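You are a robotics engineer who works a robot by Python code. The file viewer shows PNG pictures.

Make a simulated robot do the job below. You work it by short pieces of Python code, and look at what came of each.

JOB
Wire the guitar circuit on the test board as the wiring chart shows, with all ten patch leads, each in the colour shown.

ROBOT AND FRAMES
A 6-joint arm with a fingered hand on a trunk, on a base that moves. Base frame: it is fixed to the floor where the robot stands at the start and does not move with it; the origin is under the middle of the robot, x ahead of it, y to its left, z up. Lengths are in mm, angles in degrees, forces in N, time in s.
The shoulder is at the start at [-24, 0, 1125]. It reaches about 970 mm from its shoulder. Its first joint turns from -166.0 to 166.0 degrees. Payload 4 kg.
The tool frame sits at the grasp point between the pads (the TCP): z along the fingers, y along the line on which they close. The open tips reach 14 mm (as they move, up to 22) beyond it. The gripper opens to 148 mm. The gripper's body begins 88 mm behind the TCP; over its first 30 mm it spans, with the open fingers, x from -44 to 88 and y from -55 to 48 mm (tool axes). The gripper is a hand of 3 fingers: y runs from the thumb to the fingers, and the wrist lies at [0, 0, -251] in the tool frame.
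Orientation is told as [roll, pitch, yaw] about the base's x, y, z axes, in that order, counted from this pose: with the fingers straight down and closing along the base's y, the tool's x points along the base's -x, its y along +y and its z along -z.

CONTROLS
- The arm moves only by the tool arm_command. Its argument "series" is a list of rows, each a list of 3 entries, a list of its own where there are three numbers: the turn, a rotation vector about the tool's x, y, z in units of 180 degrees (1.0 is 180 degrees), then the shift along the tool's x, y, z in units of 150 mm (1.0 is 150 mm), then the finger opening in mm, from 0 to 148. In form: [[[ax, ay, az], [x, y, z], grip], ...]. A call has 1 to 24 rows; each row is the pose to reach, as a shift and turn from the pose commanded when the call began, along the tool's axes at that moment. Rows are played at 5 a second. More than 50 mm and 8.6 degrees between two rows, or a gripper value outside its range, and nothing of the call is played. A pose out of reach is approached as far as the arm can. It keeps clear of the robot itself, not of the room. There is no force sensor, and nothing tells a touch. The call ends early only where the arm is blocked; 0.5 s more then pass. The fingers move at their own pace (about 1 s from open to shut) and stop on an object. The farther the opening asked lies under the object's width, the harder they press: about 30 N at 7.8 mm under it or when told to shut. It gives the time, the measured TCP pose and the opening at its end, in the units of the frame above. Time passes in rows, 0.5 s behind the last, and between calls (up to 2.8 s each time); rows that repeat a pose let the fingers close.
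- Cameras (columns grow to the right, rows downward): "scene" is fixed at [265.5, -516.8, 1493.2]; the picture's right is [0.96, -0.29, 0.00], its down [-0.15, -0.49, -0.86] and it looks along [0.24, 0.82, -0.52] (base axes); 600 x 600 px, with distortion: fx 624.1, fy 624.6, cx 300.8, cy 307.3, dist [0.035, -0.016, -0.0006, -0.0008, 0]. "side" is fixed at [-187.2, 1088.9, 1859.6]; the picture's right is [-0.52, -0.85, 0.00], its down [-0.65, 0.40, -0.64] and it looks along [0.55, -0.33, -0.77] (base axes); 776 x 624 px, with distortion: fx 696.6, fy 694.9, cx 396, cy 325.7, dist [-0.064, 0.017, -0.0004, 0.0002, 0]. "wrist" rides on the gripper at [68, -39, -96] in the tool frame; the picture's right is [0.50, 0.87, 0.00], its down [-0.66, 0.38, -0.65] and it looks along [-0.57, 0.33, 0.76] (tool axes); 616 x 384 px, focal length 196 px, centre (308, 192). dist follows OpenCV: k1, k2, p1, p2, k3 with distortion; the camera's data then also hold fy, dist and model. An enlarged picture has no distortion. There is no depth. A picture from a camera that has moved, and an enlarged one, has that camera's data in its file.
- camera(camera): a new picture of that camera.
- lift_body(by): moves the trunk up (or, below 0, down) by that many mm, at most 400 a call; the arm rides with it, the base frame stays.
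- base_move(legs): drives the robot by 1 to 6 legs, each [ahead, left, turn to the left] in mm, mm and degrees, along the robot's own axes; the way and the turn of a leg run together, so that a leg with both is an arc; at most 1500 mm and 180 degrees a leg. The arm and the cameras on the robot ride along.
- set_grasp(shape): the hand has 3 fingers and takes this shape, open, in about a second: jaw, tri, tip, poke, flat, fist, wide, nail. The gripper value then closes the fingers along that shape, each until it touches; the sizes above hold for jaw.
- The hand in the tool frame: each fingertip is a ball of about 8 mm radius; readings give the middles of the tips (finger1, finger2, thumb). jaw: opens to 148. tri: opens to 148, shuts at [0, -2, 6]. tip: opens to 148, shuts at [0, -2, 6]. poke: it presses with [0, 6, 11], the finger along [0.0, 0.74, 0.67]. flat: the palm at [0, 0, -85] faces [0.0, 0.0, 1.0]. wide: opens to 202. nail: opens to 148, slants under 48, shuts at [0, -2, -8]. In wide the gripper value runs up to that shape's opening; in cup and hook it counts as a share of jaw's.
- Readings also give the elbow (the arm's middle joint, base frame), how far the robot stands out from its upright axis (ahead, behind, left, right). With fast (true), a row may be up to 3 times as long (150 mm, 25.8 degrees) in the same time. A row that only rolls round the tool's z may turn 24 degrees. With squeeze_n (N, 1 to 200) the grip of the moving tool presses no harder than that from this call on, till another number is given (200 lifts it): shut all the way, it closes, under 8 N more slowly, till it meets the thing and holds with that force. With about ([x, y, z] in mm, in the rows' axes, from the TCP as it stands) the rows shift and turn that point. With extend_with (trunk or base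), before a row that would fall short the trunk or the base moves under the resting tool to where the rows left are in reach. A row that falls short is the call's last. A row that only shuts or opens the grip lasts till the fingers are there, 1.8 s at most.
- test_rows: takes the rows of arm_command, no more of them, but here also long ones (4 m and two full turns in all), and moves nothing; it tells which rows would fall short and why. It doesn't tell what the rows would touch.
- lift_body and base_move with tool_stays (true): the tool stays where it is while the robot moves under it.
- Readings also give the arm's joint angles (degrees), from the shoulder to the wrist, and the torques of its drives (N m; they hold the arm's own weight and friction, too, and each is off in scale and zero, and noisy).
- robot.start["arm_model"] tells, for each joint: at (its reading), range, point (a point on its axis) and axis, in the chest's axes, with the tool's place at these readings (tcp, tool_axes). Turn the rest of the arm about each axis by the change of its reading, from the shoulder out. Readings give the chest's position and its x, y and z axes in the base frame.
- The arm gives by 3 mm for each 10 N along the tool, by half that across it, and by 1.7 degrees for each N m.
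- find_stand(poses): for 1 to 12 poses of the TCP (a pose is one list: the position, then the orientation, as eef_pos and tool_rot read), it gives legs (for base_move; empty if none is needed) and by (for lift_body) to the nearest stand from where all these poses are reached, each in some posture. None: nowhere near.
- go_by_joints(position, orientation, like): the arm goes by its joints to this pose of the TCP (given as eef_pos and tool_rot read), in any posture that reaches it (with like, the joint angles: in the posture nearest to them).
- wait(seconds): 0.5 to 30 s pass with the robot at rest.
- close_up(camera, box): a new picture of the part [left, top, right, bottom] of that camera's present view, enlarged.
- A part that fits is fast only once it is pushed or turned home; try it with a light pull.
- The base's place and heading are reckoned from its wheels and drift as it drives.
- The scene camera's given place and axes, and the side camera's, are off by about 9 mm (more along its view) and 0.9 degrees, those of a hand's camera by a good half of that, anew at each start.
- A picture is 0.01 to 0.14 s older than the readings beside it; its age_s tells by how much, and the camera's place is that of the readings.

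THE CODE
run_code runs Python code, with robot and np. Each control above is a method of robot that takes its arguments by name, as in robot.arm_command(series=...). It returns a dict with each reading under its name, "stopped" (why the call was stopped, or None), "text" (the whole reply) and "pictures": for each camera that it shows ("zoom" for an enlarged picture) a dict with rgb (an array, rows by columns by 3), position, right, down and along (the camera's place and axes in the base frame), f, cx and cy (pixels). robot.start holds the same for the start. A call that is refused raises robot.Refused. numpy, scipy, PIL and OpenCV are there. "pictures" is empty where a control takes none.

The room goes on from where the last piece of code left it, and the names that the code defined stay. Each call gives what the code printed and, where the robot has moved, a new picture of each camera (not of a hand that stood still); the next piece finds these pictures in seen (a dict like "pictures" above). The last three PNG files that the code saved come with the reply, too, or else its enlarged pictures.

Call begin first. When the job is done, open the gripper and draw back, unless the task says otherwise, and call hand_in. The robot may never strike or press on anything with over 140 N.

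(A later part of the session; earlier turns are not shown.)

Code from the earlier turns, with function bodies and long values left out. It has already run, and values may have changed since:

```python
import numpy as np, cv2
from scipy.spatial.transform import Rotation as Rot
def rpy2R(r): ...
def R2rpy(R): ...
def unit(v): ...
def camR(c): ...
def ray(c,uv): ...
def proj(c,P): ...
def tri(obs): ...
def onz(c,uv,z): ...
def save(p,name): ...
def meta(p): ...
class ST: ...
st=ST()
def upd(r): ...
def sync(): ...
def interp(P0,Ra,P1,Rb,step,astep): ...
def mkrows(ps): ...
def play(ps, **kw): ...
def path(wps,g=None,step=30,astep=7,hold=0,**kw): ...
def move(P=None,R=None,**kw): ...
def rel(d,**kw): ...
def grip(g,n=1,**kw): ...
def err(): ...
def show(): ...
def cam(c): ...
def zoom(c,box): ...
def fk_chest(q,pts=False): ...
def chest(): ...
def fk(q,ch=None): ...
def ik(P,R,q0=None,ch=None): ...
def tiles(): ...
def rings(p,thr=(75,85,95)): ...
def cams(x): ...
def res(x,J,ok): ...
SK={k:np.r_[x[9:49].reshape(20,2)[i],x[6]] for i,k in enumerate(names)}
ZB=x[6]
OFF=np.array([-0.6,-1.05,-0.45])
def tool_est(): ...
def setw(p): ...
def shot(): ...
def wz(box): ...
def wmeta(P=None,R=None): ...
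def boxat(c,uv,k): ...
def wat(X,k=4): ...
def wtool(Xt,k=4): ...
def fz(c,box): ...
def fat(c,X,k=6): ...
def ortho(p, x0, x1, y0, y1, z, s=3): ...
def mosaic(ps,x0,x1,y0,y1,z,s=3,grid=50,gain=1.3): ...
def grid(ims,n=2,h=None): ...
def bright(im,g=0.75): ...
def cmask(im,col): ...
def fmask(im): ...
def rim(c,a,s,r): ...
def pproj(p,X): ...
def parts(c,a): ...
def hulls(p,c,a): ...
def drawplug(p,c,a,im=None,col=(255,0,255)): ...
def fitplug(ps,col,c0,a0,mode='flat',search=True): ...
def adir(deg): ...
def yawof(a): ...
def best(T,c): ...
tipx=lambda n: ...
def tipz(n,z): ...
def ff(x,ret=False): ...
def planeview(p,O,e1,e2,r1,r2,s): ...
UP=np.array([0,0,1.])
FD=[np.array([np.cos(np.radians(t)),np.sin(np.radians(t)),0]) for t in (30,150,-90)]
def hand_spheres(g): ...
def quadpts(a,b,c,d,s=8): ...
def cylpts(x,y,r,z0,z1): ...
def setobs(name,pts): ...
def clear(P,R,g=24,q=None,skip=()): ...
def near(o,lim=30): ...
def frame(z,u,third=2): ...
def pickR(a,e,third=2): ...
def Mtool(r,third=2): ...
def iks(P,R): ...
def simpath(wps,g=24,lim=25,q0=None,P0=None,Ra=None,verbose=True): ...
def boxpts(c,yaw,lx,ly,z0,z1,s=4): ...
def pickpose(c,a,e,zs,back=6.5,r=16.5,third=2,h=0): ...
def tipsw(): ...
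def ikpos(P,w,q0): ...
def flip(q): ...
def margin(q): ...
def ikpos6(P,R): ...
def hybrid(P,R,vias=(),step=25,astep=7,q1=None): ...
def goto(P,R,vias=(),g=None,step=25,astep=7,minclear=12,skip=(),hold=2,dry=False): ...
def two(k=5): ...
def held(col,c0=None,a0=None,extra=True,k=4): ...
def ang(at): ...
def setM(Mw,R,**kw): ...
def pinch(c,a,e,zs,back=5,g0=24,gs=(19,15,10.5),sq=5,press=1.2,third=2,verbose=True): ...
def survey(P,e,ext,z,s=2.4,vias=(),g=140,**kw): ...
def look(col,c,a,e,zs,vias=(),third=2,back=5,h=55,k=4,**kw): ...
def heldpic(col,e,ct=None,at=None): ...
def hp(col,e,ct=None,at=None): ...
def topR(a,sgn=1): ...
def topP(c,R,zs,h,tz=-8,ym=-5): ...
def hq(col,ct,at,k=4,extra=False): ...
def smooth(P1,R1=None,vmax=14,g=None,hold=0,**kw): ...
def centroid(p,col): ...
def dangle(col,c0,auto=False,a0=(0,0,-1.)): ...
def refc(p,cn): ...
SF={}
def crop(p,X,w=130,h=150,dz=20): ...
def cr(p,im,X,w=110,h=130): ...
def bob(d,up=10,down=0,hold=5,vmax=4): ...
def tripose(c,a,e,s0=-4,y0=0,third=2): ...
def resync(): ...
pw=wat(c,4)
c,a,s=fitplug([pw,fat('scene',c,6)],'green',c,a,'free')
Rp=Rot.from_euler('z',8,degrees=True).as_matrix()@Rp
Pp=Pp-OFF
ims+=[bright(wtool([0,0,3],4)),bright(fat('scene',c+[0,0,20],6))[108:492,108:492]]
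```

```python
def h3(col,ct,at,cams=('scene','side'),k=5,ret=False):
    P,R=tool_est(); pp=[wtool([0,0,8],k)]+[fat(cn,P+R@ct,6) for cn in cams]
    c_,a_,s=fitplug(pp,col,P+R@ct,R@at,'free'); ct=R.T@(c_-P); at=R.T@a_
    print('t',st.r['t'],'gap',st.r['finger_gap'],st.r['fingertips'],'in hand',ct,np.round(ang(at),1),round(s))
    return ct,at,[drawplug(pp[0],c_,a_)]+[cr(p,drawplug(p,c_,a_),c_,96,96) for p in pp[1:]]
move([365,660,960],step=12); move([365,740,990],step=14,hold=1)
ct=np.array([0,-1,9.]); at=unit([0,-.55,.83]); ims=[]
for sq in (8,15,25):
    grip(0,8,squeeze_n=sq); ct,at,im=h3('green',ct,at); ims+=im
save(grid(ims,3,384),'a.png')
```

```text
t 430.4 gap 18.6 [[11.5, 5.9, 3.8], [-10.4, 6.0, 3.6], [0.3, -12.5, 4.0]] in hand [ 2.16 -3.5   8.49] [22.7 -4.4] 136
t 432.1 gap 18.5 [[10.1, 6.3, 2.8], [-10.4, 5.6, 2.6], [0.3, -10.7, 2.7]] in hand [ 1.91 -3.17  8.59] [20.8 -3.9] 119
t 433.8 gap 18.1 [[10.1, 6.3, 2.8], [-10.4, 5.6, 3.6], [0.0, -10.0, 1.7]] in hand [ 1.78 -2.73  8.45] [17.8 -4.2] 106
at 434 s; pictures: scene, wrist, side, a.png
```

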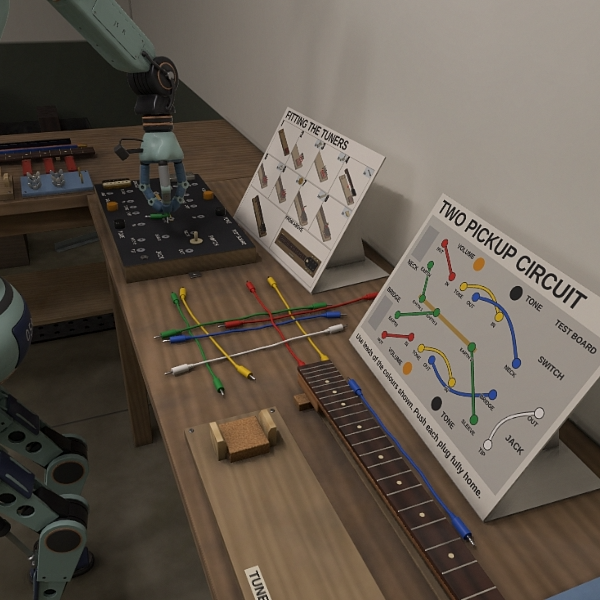

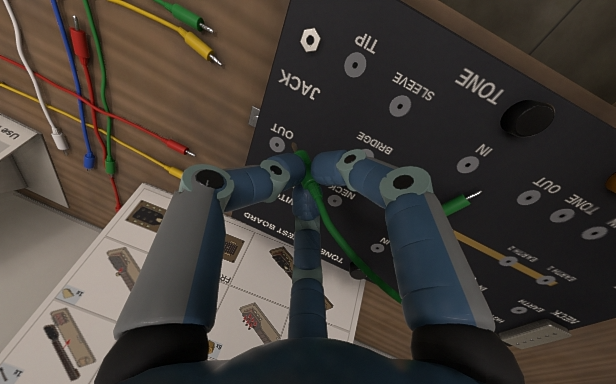

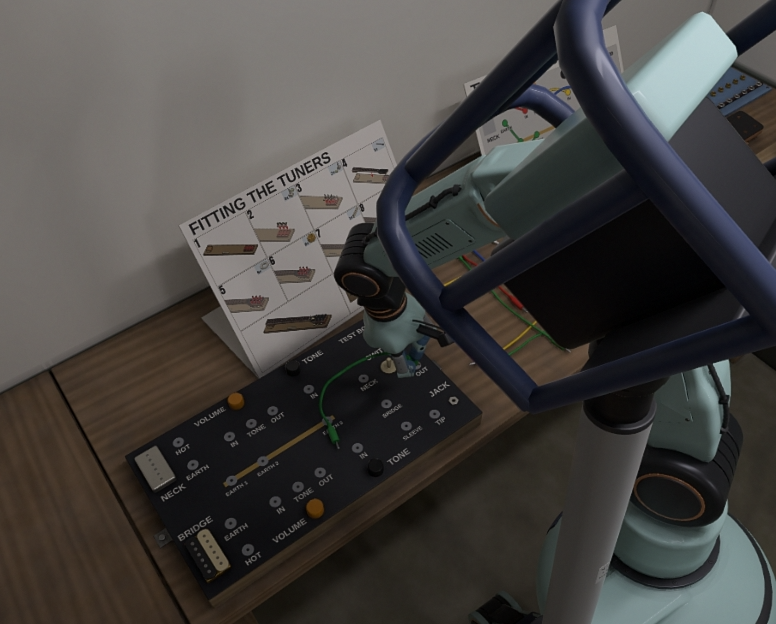

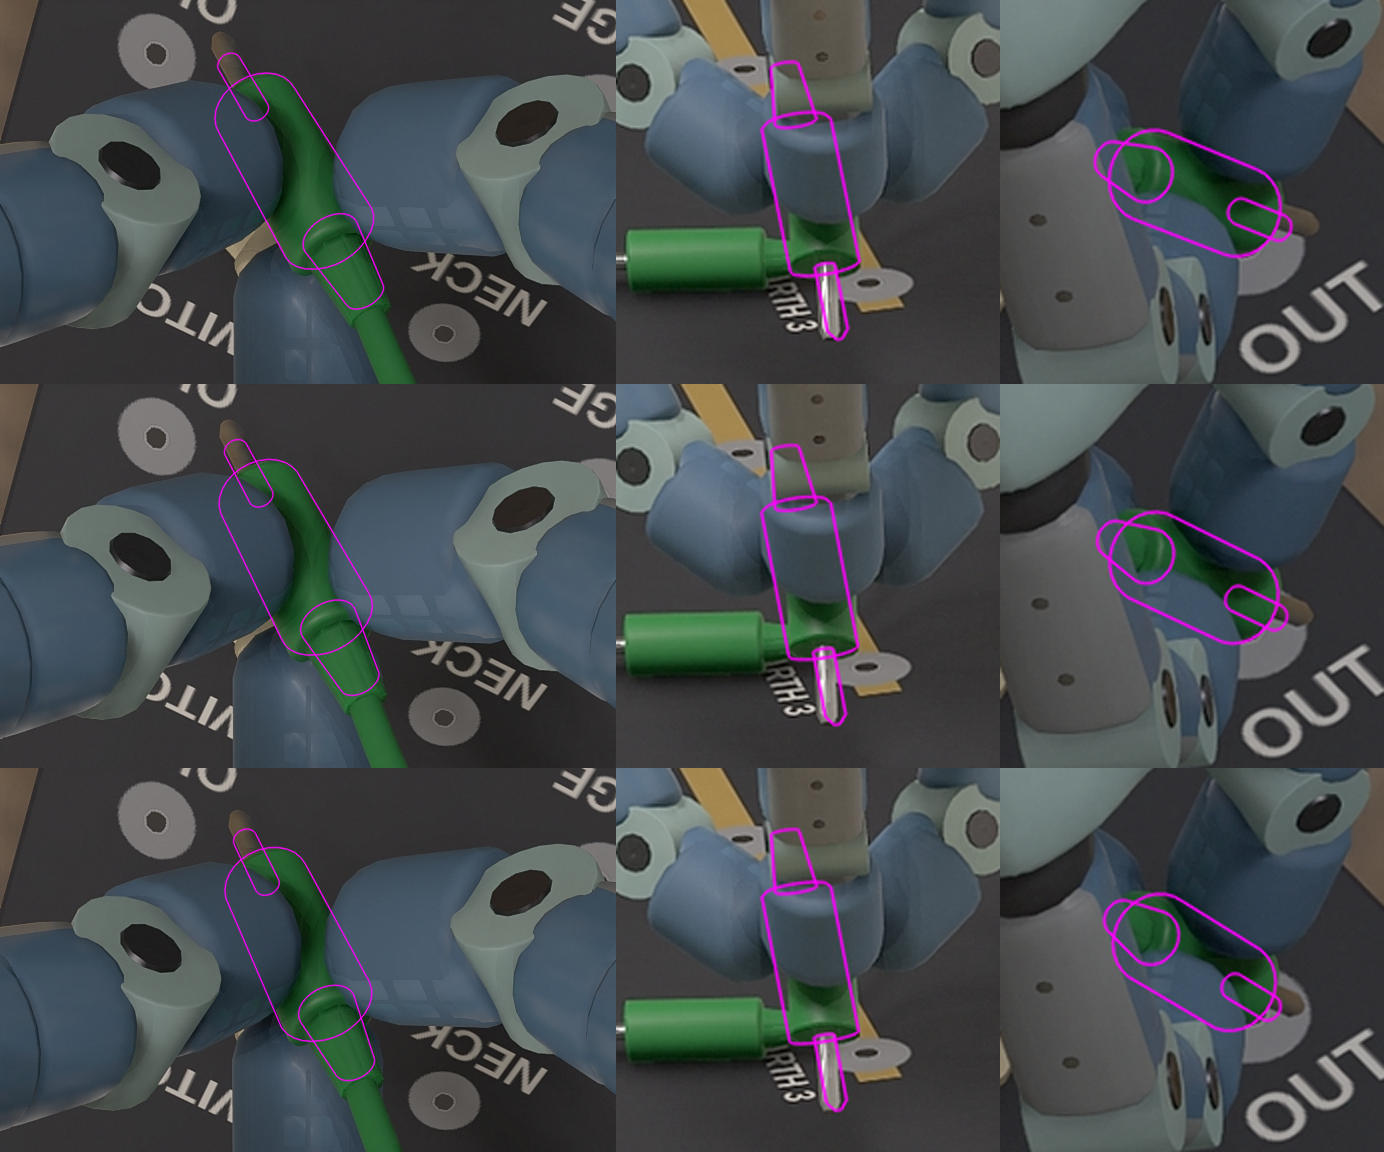

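```python
ims=[]
def views(k=5,cams=('scene','side'),X=None,w=96):
    P,R=tool_est(); X=P+R@np.array([0,-4,16.]) if X is None else X
    return [bright(wtool([0,-2,12],k))]+[cr(p,bright(p),X,w,w) for p in [fat(cn,X,6) for cn in cams]]
for i in range(3):
    for j in range(2):
        grip(0,2,squeeze_n=3); grip(0,4,squeeze_n=30)
    print(st.r['finger_gap'],st.r['fingertips']); ims+=views()
save(grid(ims,3,384),'a.png')
```

```text
18.6 [[10.7, 3.8, 2.9], [-10.2, 3.4, 2.6], [-0.2, -10.1, 1.4]]
18.6 [[10.5, 4.5, 3.7], [-11.5, 3.3, 2.9], [-0.1, -10.3, 1.6]]
18.6 [[10.9, 4.0, 3.7], [-10.3, 4.0, 2.9], [0.3, -9.1, 2.0]]
at 445 s; pictures: scene, wrist, side, a.png
```

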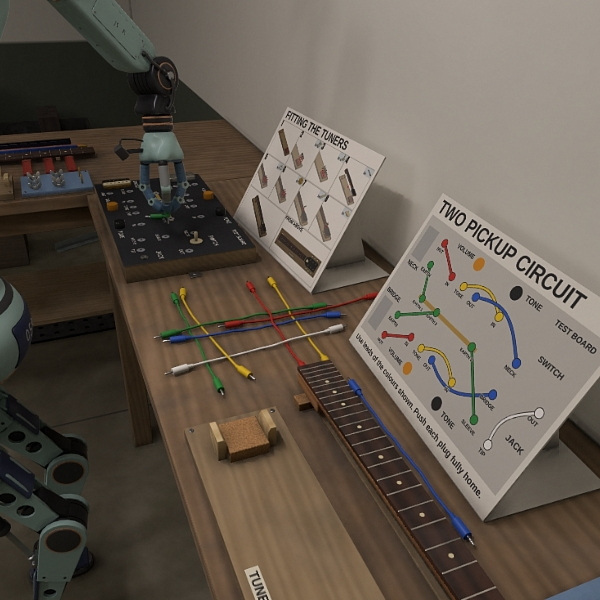

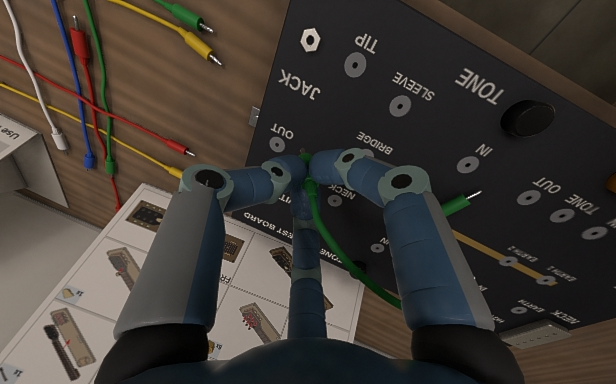

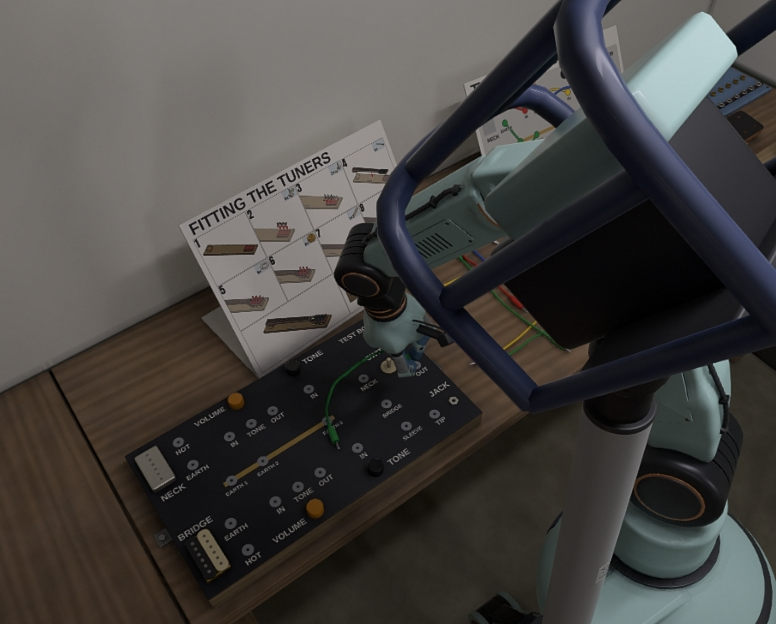

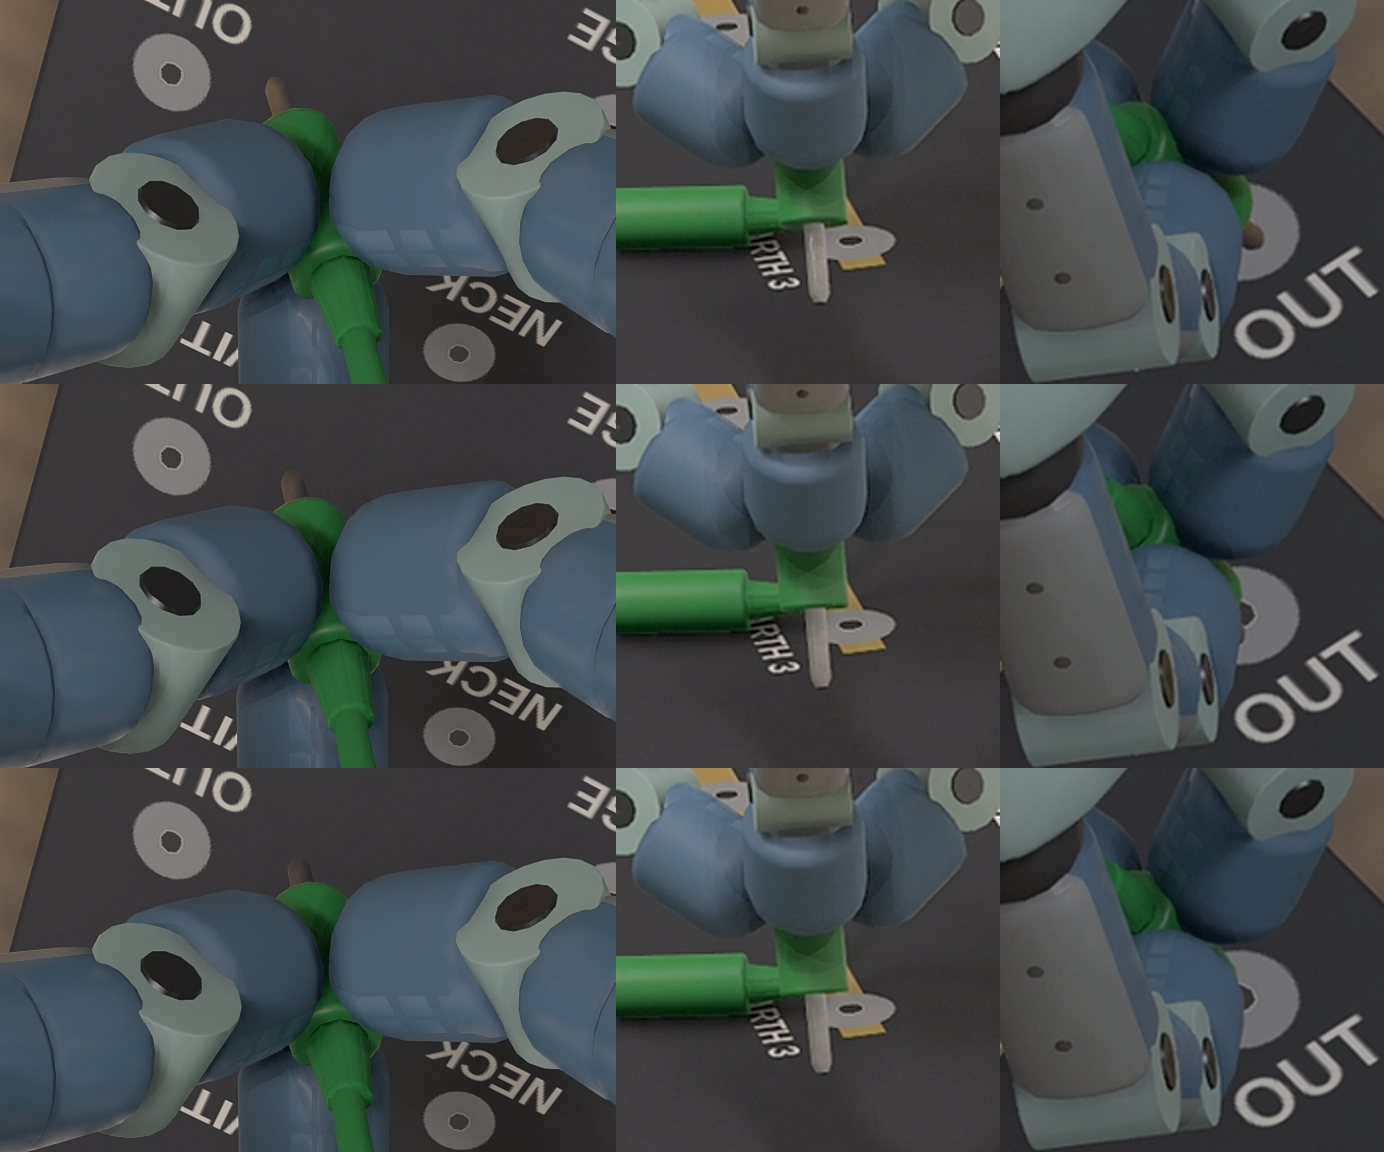

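```python
def cyc(n,hi=30):
    for j in range(n): grip(0,2,squeeze_n=3); grip(0,4,squeeze_n=hi)
def vR(yaw): return rpy2R([0,0,yaw])
cyc(4); print(st.r['fingertips'])
tg=SK['bEARTH']
wps=[([330,820,1030],vR(-25)),([290,920,1040],vR(-70)),([290,1020,1010],vR(-115)),(tg+[0,0,36+12]-OFF,vR(-130))]
ok,q,w,qs=simpath(wps,10)
def show3(tg,dz=8,k=6,w=80):
    X=tg+[0,0,dz]; pp=[wat(X,k),fat('scene',X+[0,0,1],6),fat('side',X+[0,0,1],6)]; out=[]; st.v=[]
    for p in pp:
        sc=1 if p is pp[0] else 2
        ww=192//sc; uv=pproj(p,X).round().astype(int); im=np.pad(bright(p,0.65),((ww,ww),(ww,ww),(0,0)))[uv[1]:uv[1]+2*ww,uv[0]:uv[0]+2*ww]
        im=cv2.resize(im,None,fx=sc*1.5,fy=sc*1.5,interpolation=cv2.INTER_CUBIC); out.append(im); st.v.append((p,uv-ww,sc*1.5))
    return out
def px(i,xy):
    p,o,sc=st.v[i]; return p,(np.array([xy[0]-576*i,xy[1]])+0.5)/sc-0.5+o
def mark(ims,Xs,col=(255,0,255),only=None):
    for i,(p,o,sc) in enumerate(st.v):
        for X in Xs:
            uv=(pproj(p,np.array(X,float)+(0 if i==0 else np.array([0,0,1.16])))-o+0.5)*sc-0.5; cv2.circle(ims[i],tuple(np.round(uv*16).astype(int)),2*16,col,1,cv2.LINE_AA,4)
    return ims
if ok:
    path(wps,step=14,astep=6,hold=3); cyc(2); show()
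    P,R=tool_est(); ims=show3(tg); save(np.hstack(mark(ims,[tg,P+R@[0,0,36]])),'a.png')
```

```text
[[10.2, 3.5, 2.8], [-10.0, 4.2, 2.8], [-0.3, -9.8, 2.2]]
  ok end q [-57.45  38.72   0.    83.28  -7.9   54.15 101.75] {}
t 463.0 P [300.8, 1084.2, 948.8] rpy [-0.4, 0.0, -130.0] gap 18.9 err [-0.13 -0.87 -0.76] [0.26 0.31 0.  ]
  tips [[9.2, 3.4, 3.0], [-10.9, 4.9, 2.9], [0.2, -9.5, 2.2]] q [-57.4, 38.5, 0.0, 83.8, -7.5, 53.7, 101.5]
at 463 s; pictures: scene, wrist, side, a.png
```

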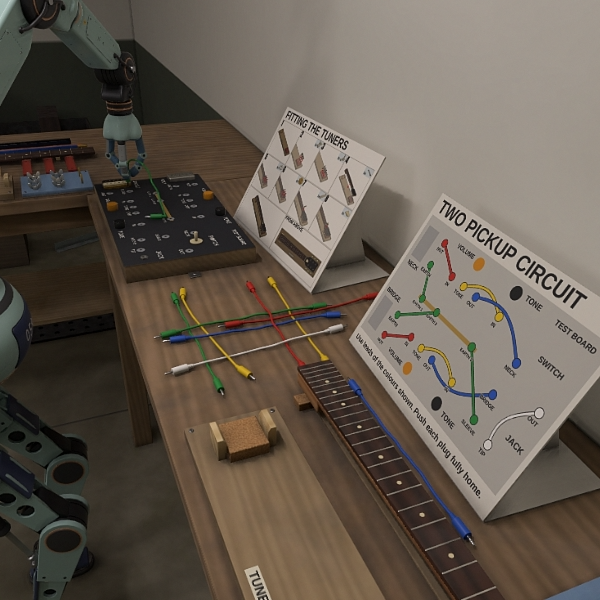

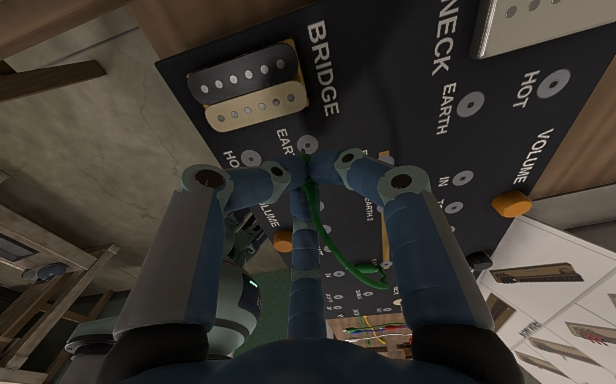

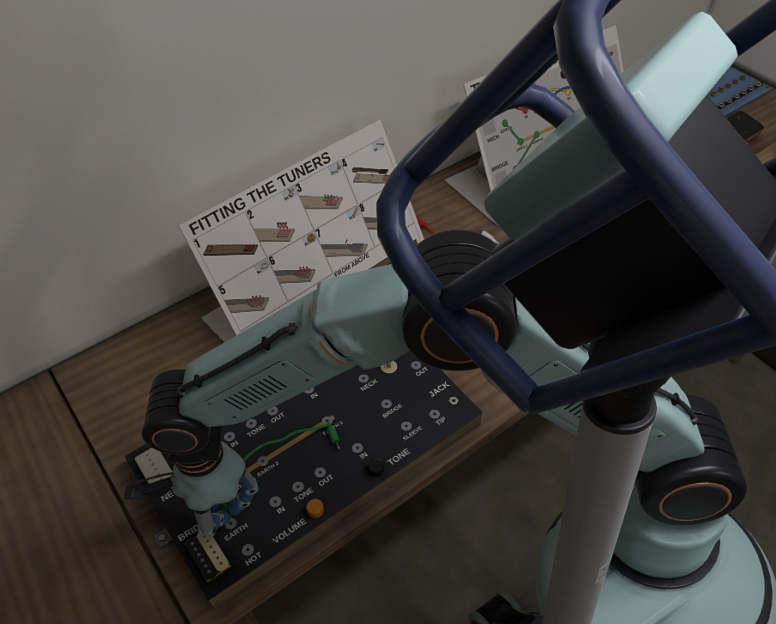

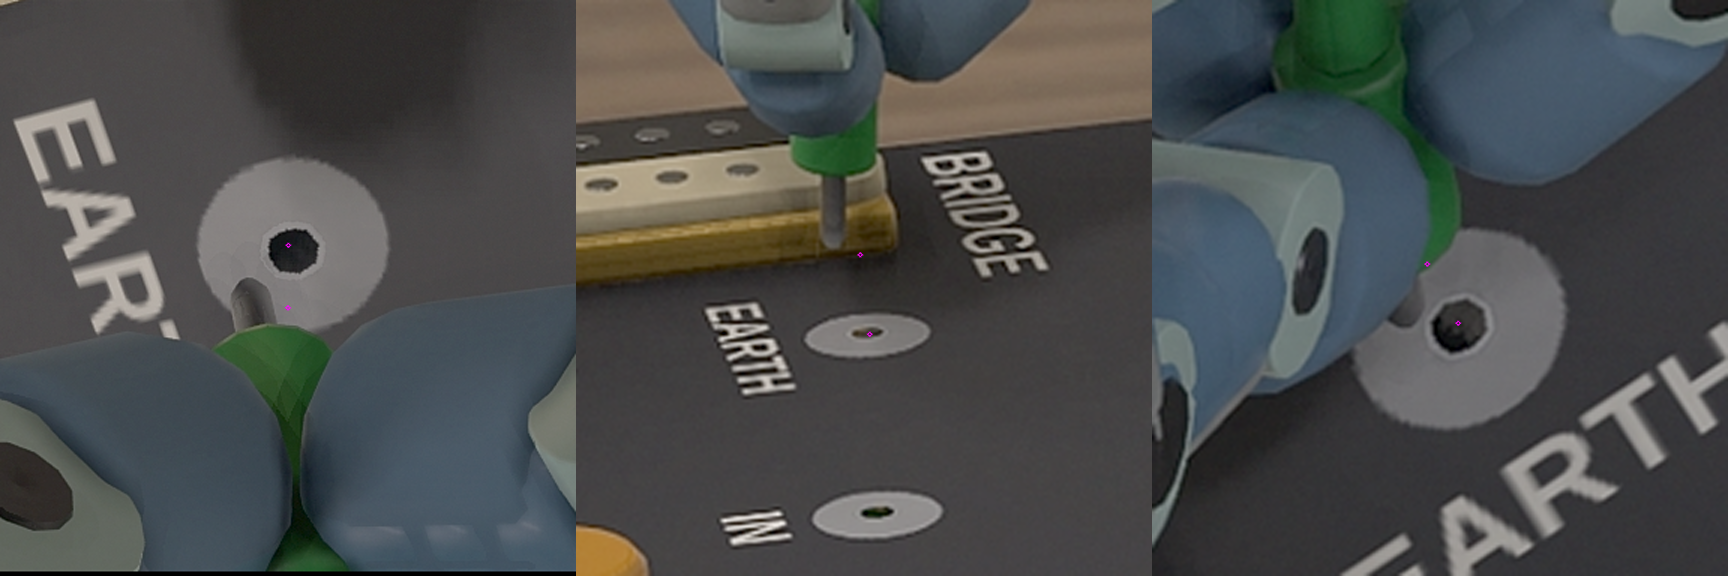

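```python
def solve(tg,tips,socks=None,piv=(0,0,4.)):
    ob=[]
    for i,t in enumerate(tips):
        if t is None: continue
        p,uv=px(i,t); p=dict(p)
        if i>0: p['position']=p['position']-np.array([0,0,1.16])
        if socks and socks[i] is not None: uv=uv+pproj(p,tg)-px(i,socks[i])[1]
        ob.append((p,uv))
    X,e=tri(ob); P,R=tool_est(); tt=R.T@(X-P); at=unit(tt-np.array(piv))
    print('tip-tg',X-tg,'res',e,'tip tool',tt,'ang',np.round(ang(at),1),'world axis',R@at); return X,tt,at
X,tt,at=solve(tg,[(248,285),(834,247),(1406,318)],[(293,250),(867,333),(1459,326)])
X2,_,_=solve(tg,[(248,285),(834,247),None],[(293,250),(867,333),(1459,326)])
```

```text
tip-tg [-3.13  3.49 11.94] res [0.08 0.09 0.02] tip tool [ 0.44 -4.51 35.94] ang [8.  0.8] world axis [-0.1   0.1  -0.99]
tip-tg [-3.12  3.48 11.94] res [0.08 0.08] tip tool [ 0.44 -4.49 35.93] ang [8.  0.8] world axis [-0.1   0.1  -0.99]
at 463 s; pictures: none, as the robot has not moved
```

```python
def aim(tg,X,tt,at,h=3,frac=1.0):
    P,R=tool_est(); aw=R@at; v=np.cross(aw,-UP); D=Rot.from_rotvec(unit(v)*np.arcsin(np.linalg.norm(v))*frac).as_matrix()
    # shift of the tool that brings the tip to tg+h after the turn
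    dP=(tg+[0,0,h])-X+(R@tt-D@R@tt); move(st.Pc+dP,D@st.Rc,step=4,astep=3,hold=2)
def push(tot,stp=2,lim=6):
    e0=err()[0][2]; z0=st.Pc[2]
    for i in range(int(round(tot/stp))):
        rel([0,0,-stp],step=1,hold=1); e=err()[0]; print('%.1f'%(st.Pc[2]-z0),'z %.1f'%st.P[2],e,st.r['joint torques'][1:4],[t[2] for t in st.r['fingertips']])
        if e[2]-OFF[2]>lim: break
aim(tg,X,tt,at,3); ims=mark(show3(tg),[tg,tg+[0,0,3]])
push(20,2,4.5); ims2=mark(show3(tg),[tg,tg+[0,0,13]])
save(np.vstack([np.hstack(ims),np.hstack(ims2)]),'a.png')
```

```text
-2.0 z 937.5 [-0.91 -1.07 -1.44] [-20.38, 0.33, -7.45] [3.0, 2.8, 2.2]
-4.0 z 936.5 [-1.71 -1.37 -0.44] [-20.44, 0.31, -7.52] [3.0, 3.1, 2.2]
-6.0 z 934.9 [-0.61 -0.17 -0.04] [-20.42, 0.42, -6.89] [2.6, 3.1, 2.2]
-8.0 z 934.8 [0.09 0.03 1.86] [-19.26, 0.35, -6.48] [2.6, 3.1, 2.2]
-10.0 z 931.5 [-0.91  0.33  0.56] [-18.55, 0.25, -6.21] [2.6, 3.1, 2.2]
-12.0 z 930.9 [-1.81  0.23  1.96] [-18.7, 0.31, -6.39] [2.6, 3.1, 2.2]
-14.0 z 929.1 [-0.91  0.53  2.16] [-17.01, 0.31, -5.89] [2.6, 3.1, 2.2]
-16.0 z 928.8 [-1.01 -0.17  3.86] [-16.26, 0.56, -5.08] [2.6, 3.1, 2.2]
-18.0 z 928.0 [-1.71 -0.77  5.06] [-14.89, 0.21, -4.23] [2.6, 3.1, 2.2]
at 471 s; pictures: scene, wrist, side, a.png
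```

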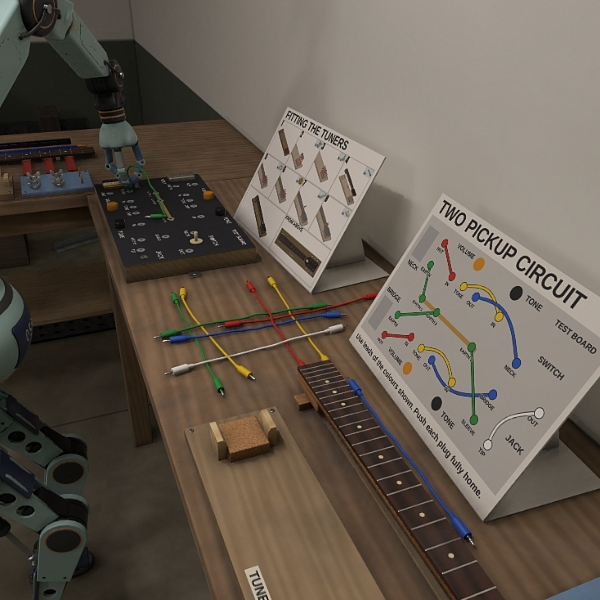

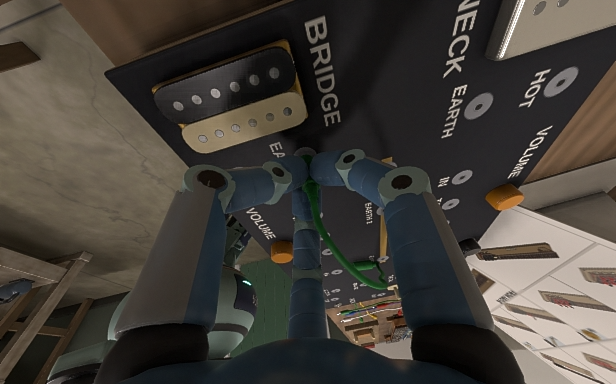

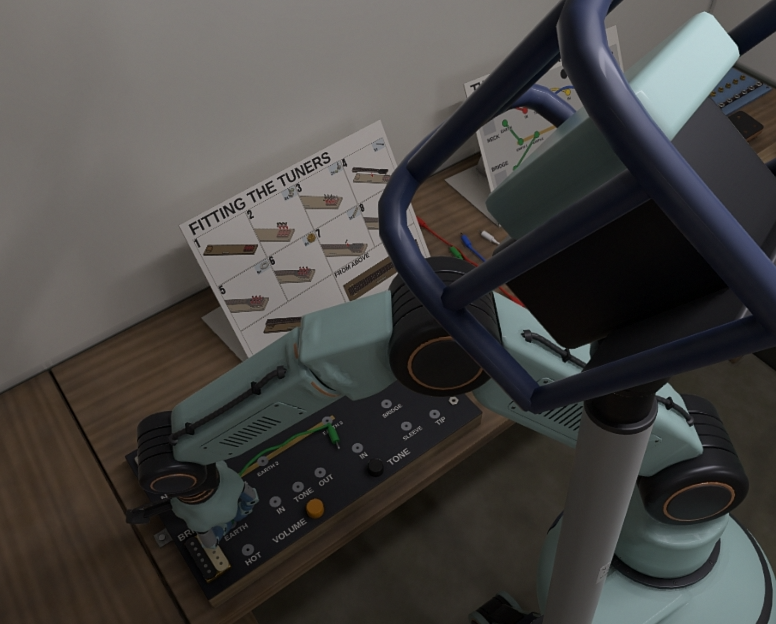

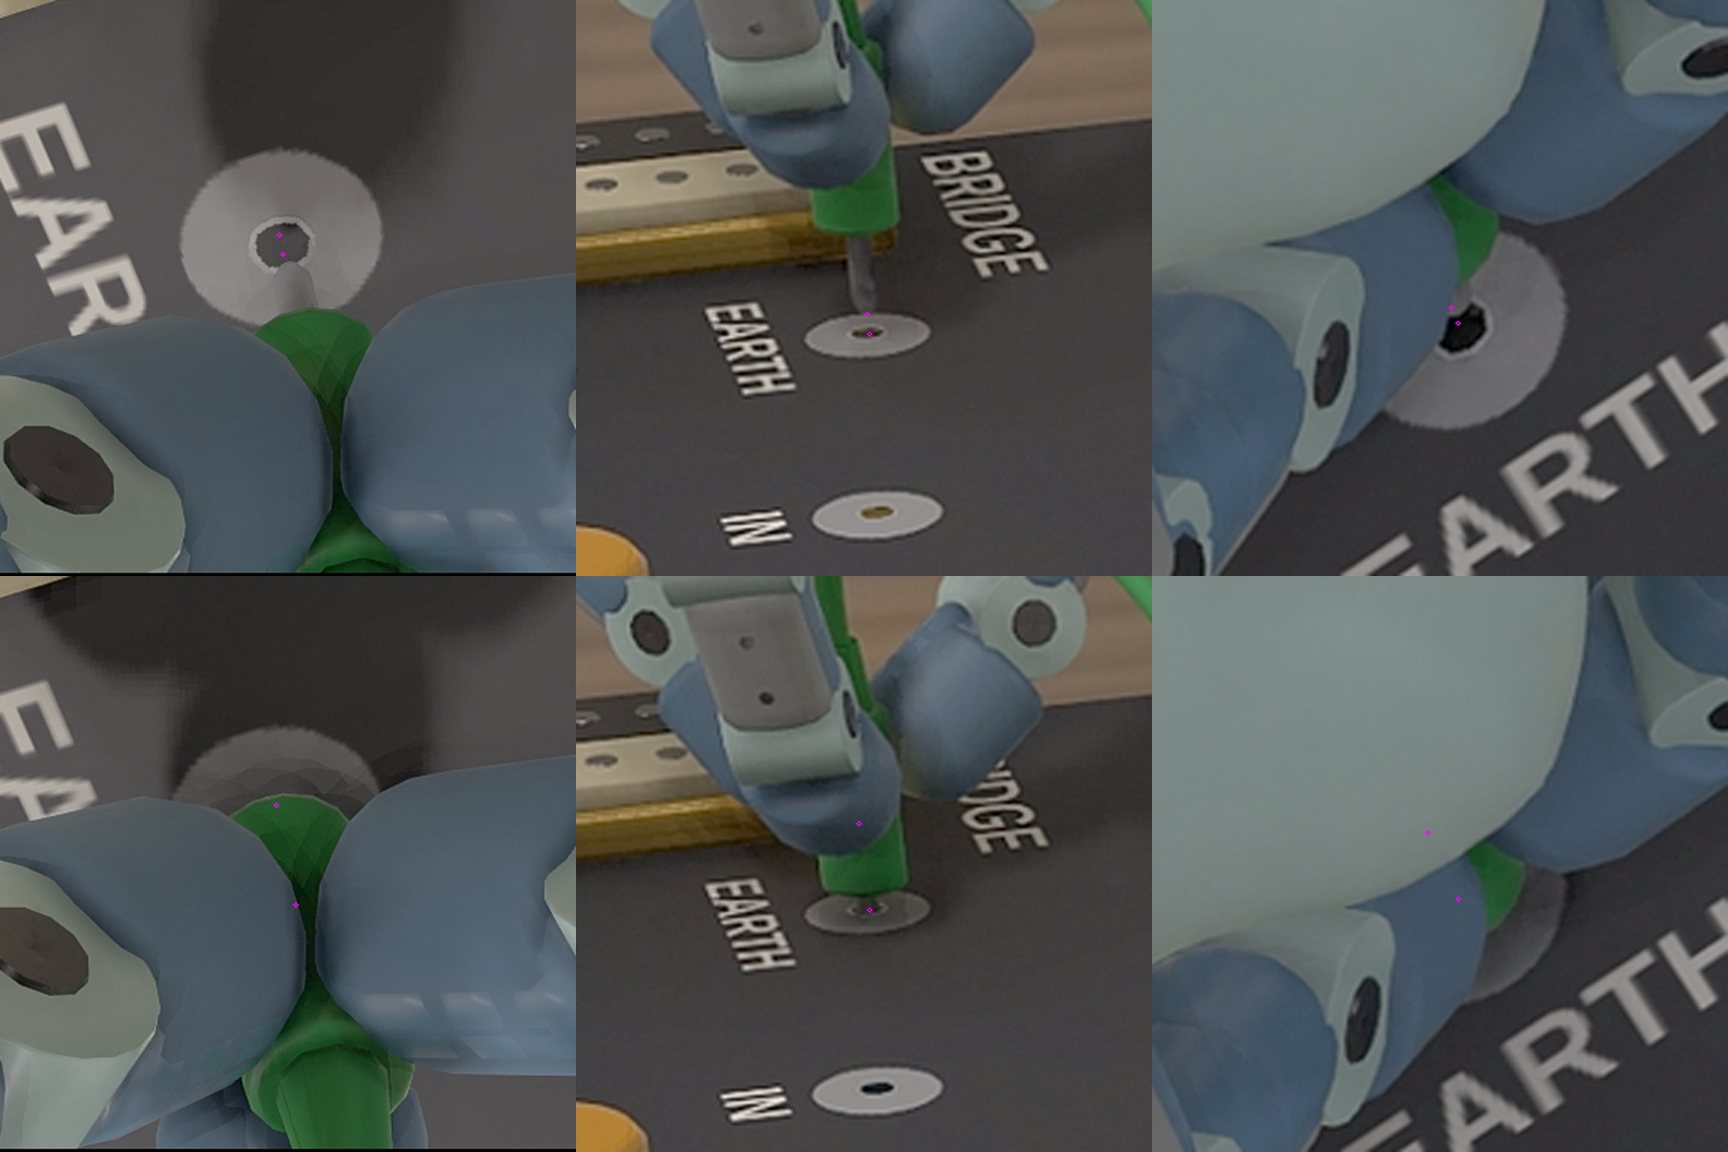

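```python
ims=[]
def sc1(tg,cn='scene',w=48,k=4,dz=8):
    p=fat(cn,tg+[0,0,dz],6); return cv2.resize(cr(p,bright(p,0.6),tg+[0,0,dz],w,w),None,fx=k,fy=k,interpolation=cv2.INTER_CUBIC)
for i in range(6):
    push(2,2,20); ims.append(sc1(tg))
    if err()[0][2]>11: break
save(grid(ims,3),'a.png')
```

```text
-2.0 z 925.6 [-1.01  0.73  4.66] [-15.21, 0.36, -3.86] [2.6, 3.1, 2.2]
-2.0 z 922.7 [-2.71 -0.07  3.76] [-14.79, 0.31, -3.81] [2.9, 3.1, 2.2]
-2.0 z 922.6 [-1.11  0.43  5.66] [-13.67, 0.31, -2.16] [1.9, 3.0, 2.2]
-2.0 z 922.3 [-0.81  0.33  7.36] [-11.18, 0.37, -1.16] [2.1, 2.7, 2.2]
-2.0 z 922.0 [-1.21  1.03  9.06] [-8.41, 0.29, 0.11] [1.8, 2.7, 1.3]
-2.0 z 921.7 [-1.21  1.13 10.76] [-6.87, 0.27, 0.74] [1.8, 2.7, 1.3]
at 475 s; pictures: scene, wrist, side, a.png
```

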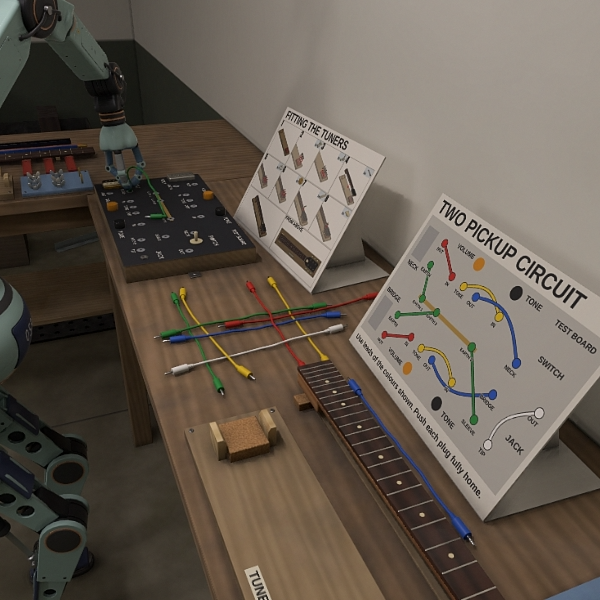

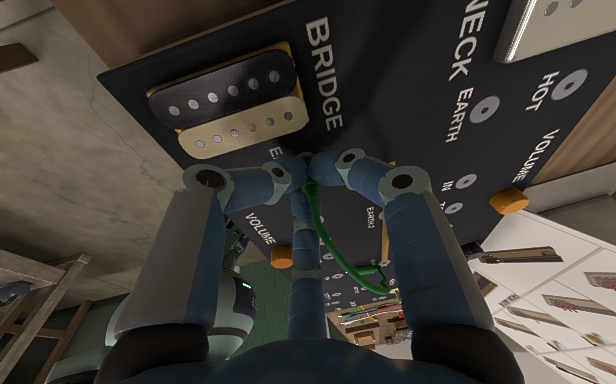

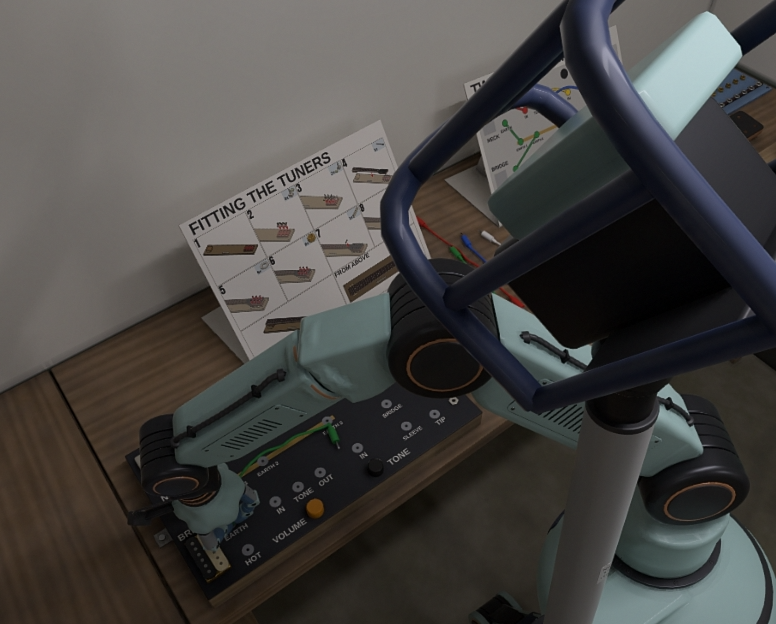

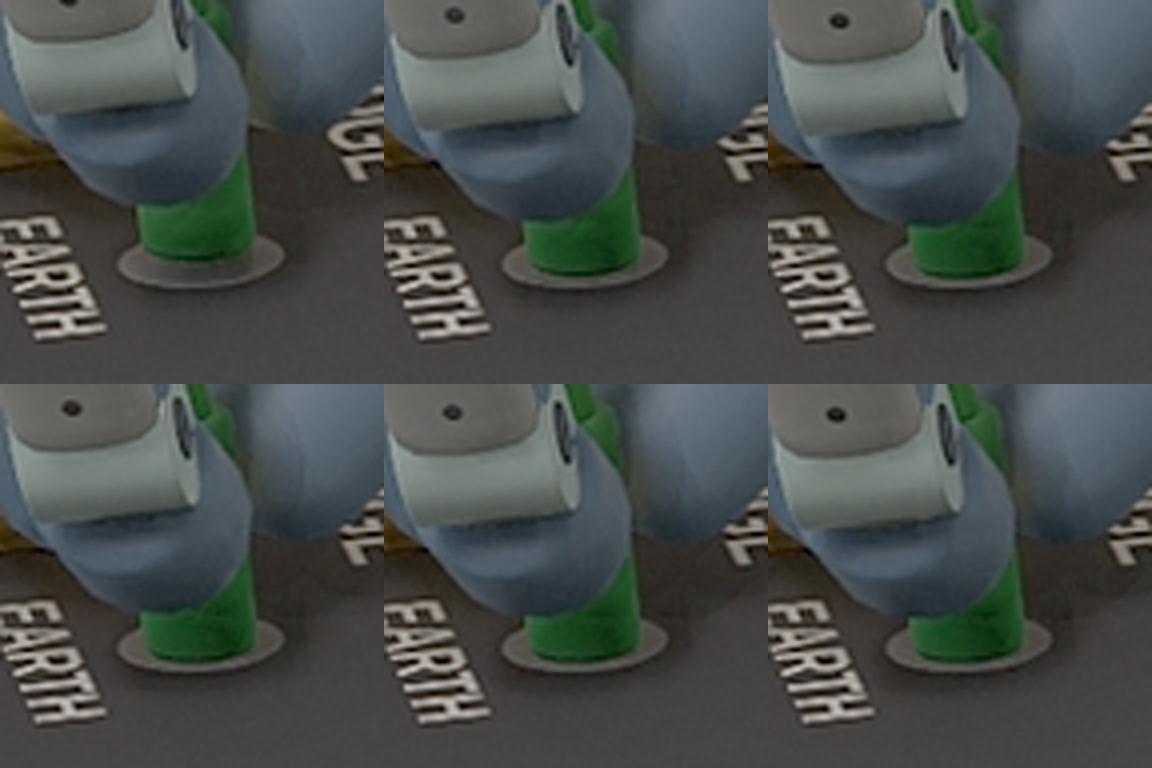

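```python
def unload():
    e=err()[0]-OFF; rel([e[0]*0.5,e[1]*0.5,e[2]-0.5],step=3,hold=1)
unload(); show(); ims=[sc1(tg)]
rel([0,0,2.5],step=1.5,hold=2); show(); print(st.r['joint torques']); ims.append(sc1(tg))
rel([0,0,-2.5],step=1.5,hold=1); grip(26,4); show()
rel([0,0,45],step=8); grip(50,2); rel([0,0,70],step=15,hold=2); ims.append(sc1(tg))
def standing(col,k):
    tg=SF[k]; c,a,tip,pp,s=dangle(col,tg+[0,0,14]); print(k,'centre',c-tg,'axis',a,round(s)); return c,a,pp
c,a,pp=standing('green','bEARTH')
save(grid(ims,3),'a.png'); save(grid([bright(fz('side',[150,380,400,580])),bright(fz('scene',[90,130,220,260]))],2,600),'b.png')
```

```text
t 476.4 P [298.2, 1086.8, 922.9] rpy [8.2, -0.6, -130.0] gap 19.0 err [-1.8   0.34  1.25] [0.29 0.06 0.06]
  tips [[9.9, 3.8, 1.8], [-11.1, 4.8, 3.1], [-0.1, -8.8, 1.3]] q [-60.8, 42.6, 0.0, 82.2, -17.7, 55.1, 111.2]
t 477.7 P [298.3, 1086.8, 923.4] rpy [8.0, -0.8, -130.0] gap 18.9 err [-1.7   0.34 -0.75] [0.27 0.34 0.05]
  tips [[9.9, 3.8, 1.8], [-10.5, 4.2, 2.3], [0.3, -9.0, 2.2]] q [-60.7, 42.5, 0.0, 82.2, -17.6, 55.2, 111.1]
[-2.9, -21.98, 0.42, -8.54, -0.3, 0.06, -0.06]
t 480.0 P [299.5, 1085.9, 921.4] rpy [8.0, -0.8, -130.0] gap 23.5 err [-0.5  -0.56 -0.25] [0.27 0.34 0.05]
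  tips [[12.7, 4.9, 2.5], [-12.7, 5.9, 3.6], [0.0, -11.4, 1.6]] q [-60.7, 42.7, 0.0, 82.2, -17.7, 55.0, 111.2]
bEARTH centre [-0.02 -0.09 13.27] axis [ 0.    0.01 -1.  ] 361
at 485 s; pictures: scene, wrist, side, a.png, b.png
```

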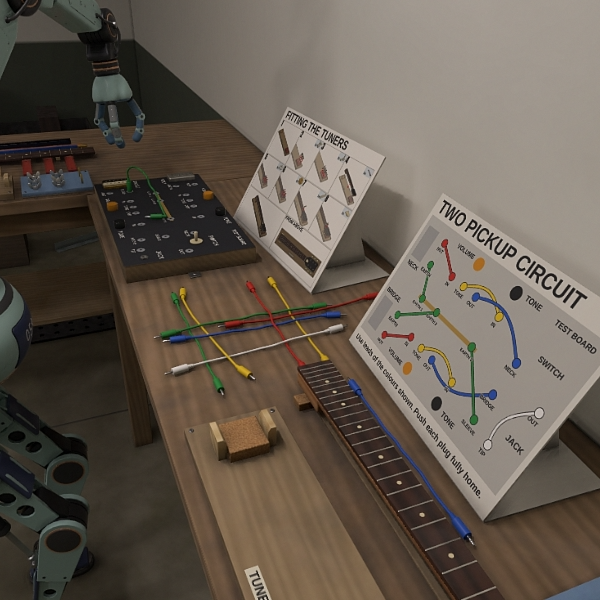

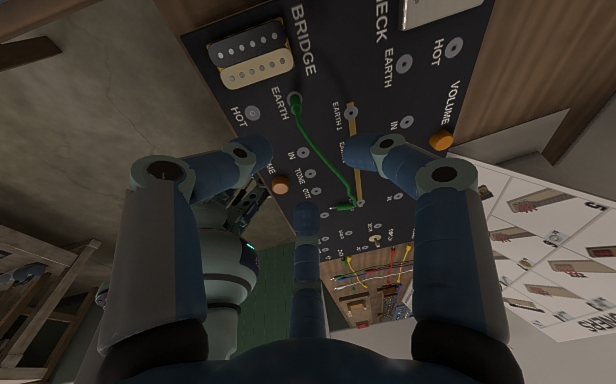

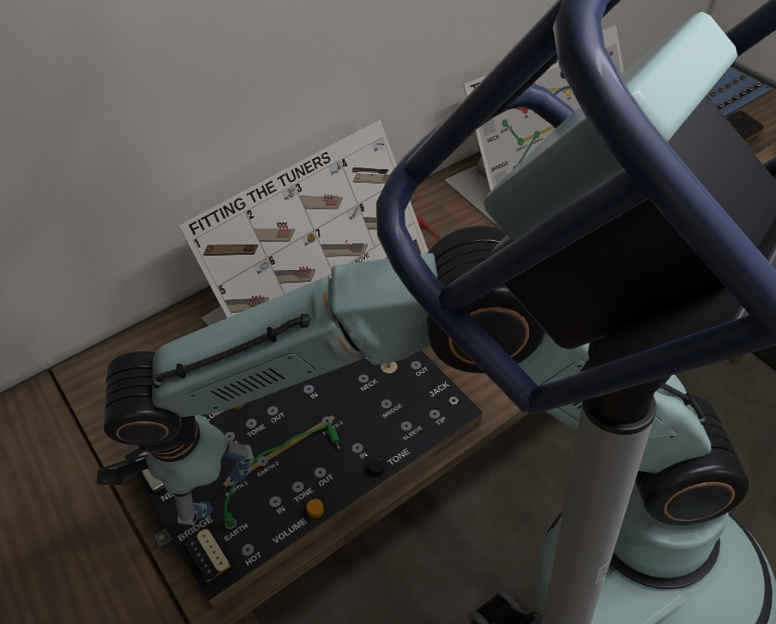

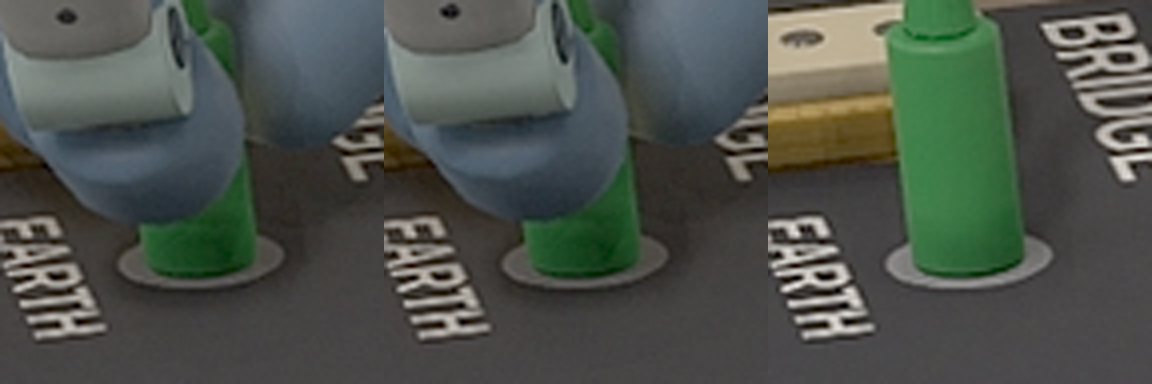

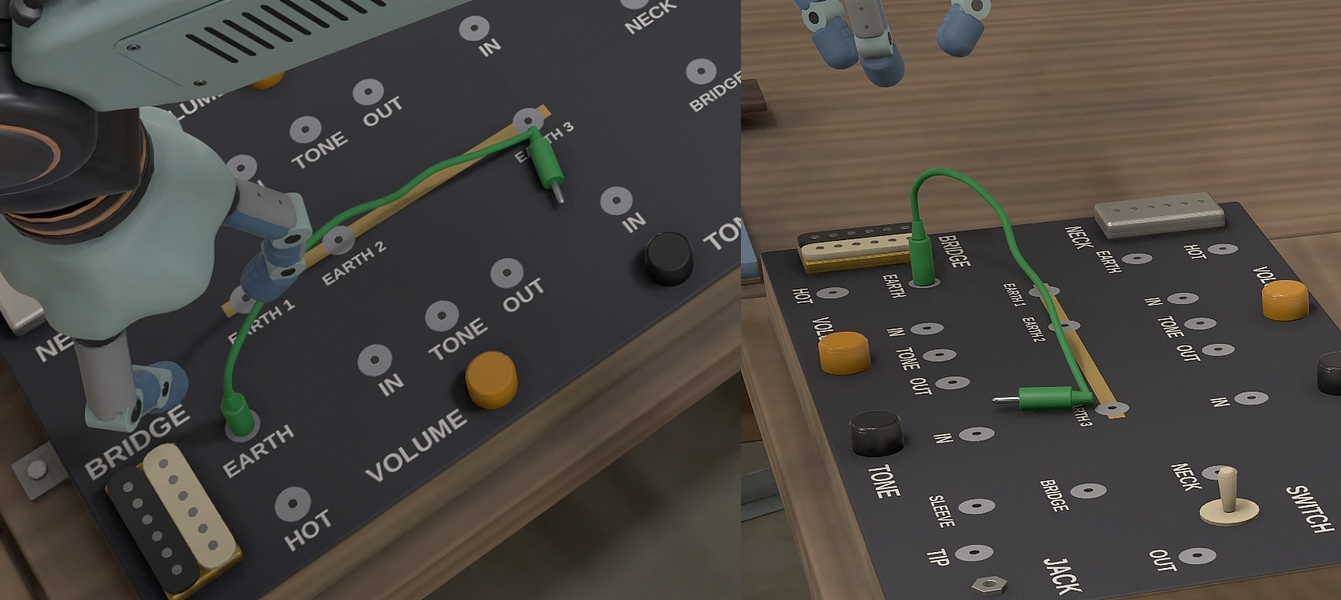

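```python
PLUGS={}
def addplug(k):
    PLUGS[k]=cylpts(*SK[k][:2],6,ZB,ZB+36); setobs('plugs',np.vstack(list(PLUGS.values())))
addplug('bEARTH')
def flatfit(col,c0,yaw,z=None):
    z=ZB+6+1.16 if z is None else z
    c0=np.r_[c0[:2],z]; pp=[fat('side',c0,6),fat('scene',c0,6)]; c,a,s=fitplug(pp,col,c0,adir(yaw)); print('flat',c,round(yawof(a),1),round(s)); return c-[0,0,1.16],a
c,a=flatfit('green',[350,890],165)
for sg in (1,-1): R_=topR(a,sg); print(sg,'thumb side',-R_[:,1],ikpos6(c+[0,0,60],R_))
```

```text
flat [348.83 886.84 908.27] 170.3 392
1 thumb side [-0.17 -0.99  0.  ] [-39.09  20.91   0.   109.57  -6.91  43.81 -36.56]
-1 thumb side [ 0.17  0.99 -0.  ] [-39.1   20.93   0.   109.54  -6.91  43.82 143.45]
at 485 s; pictures: 681_zoom.png, 682_zoom.png
```

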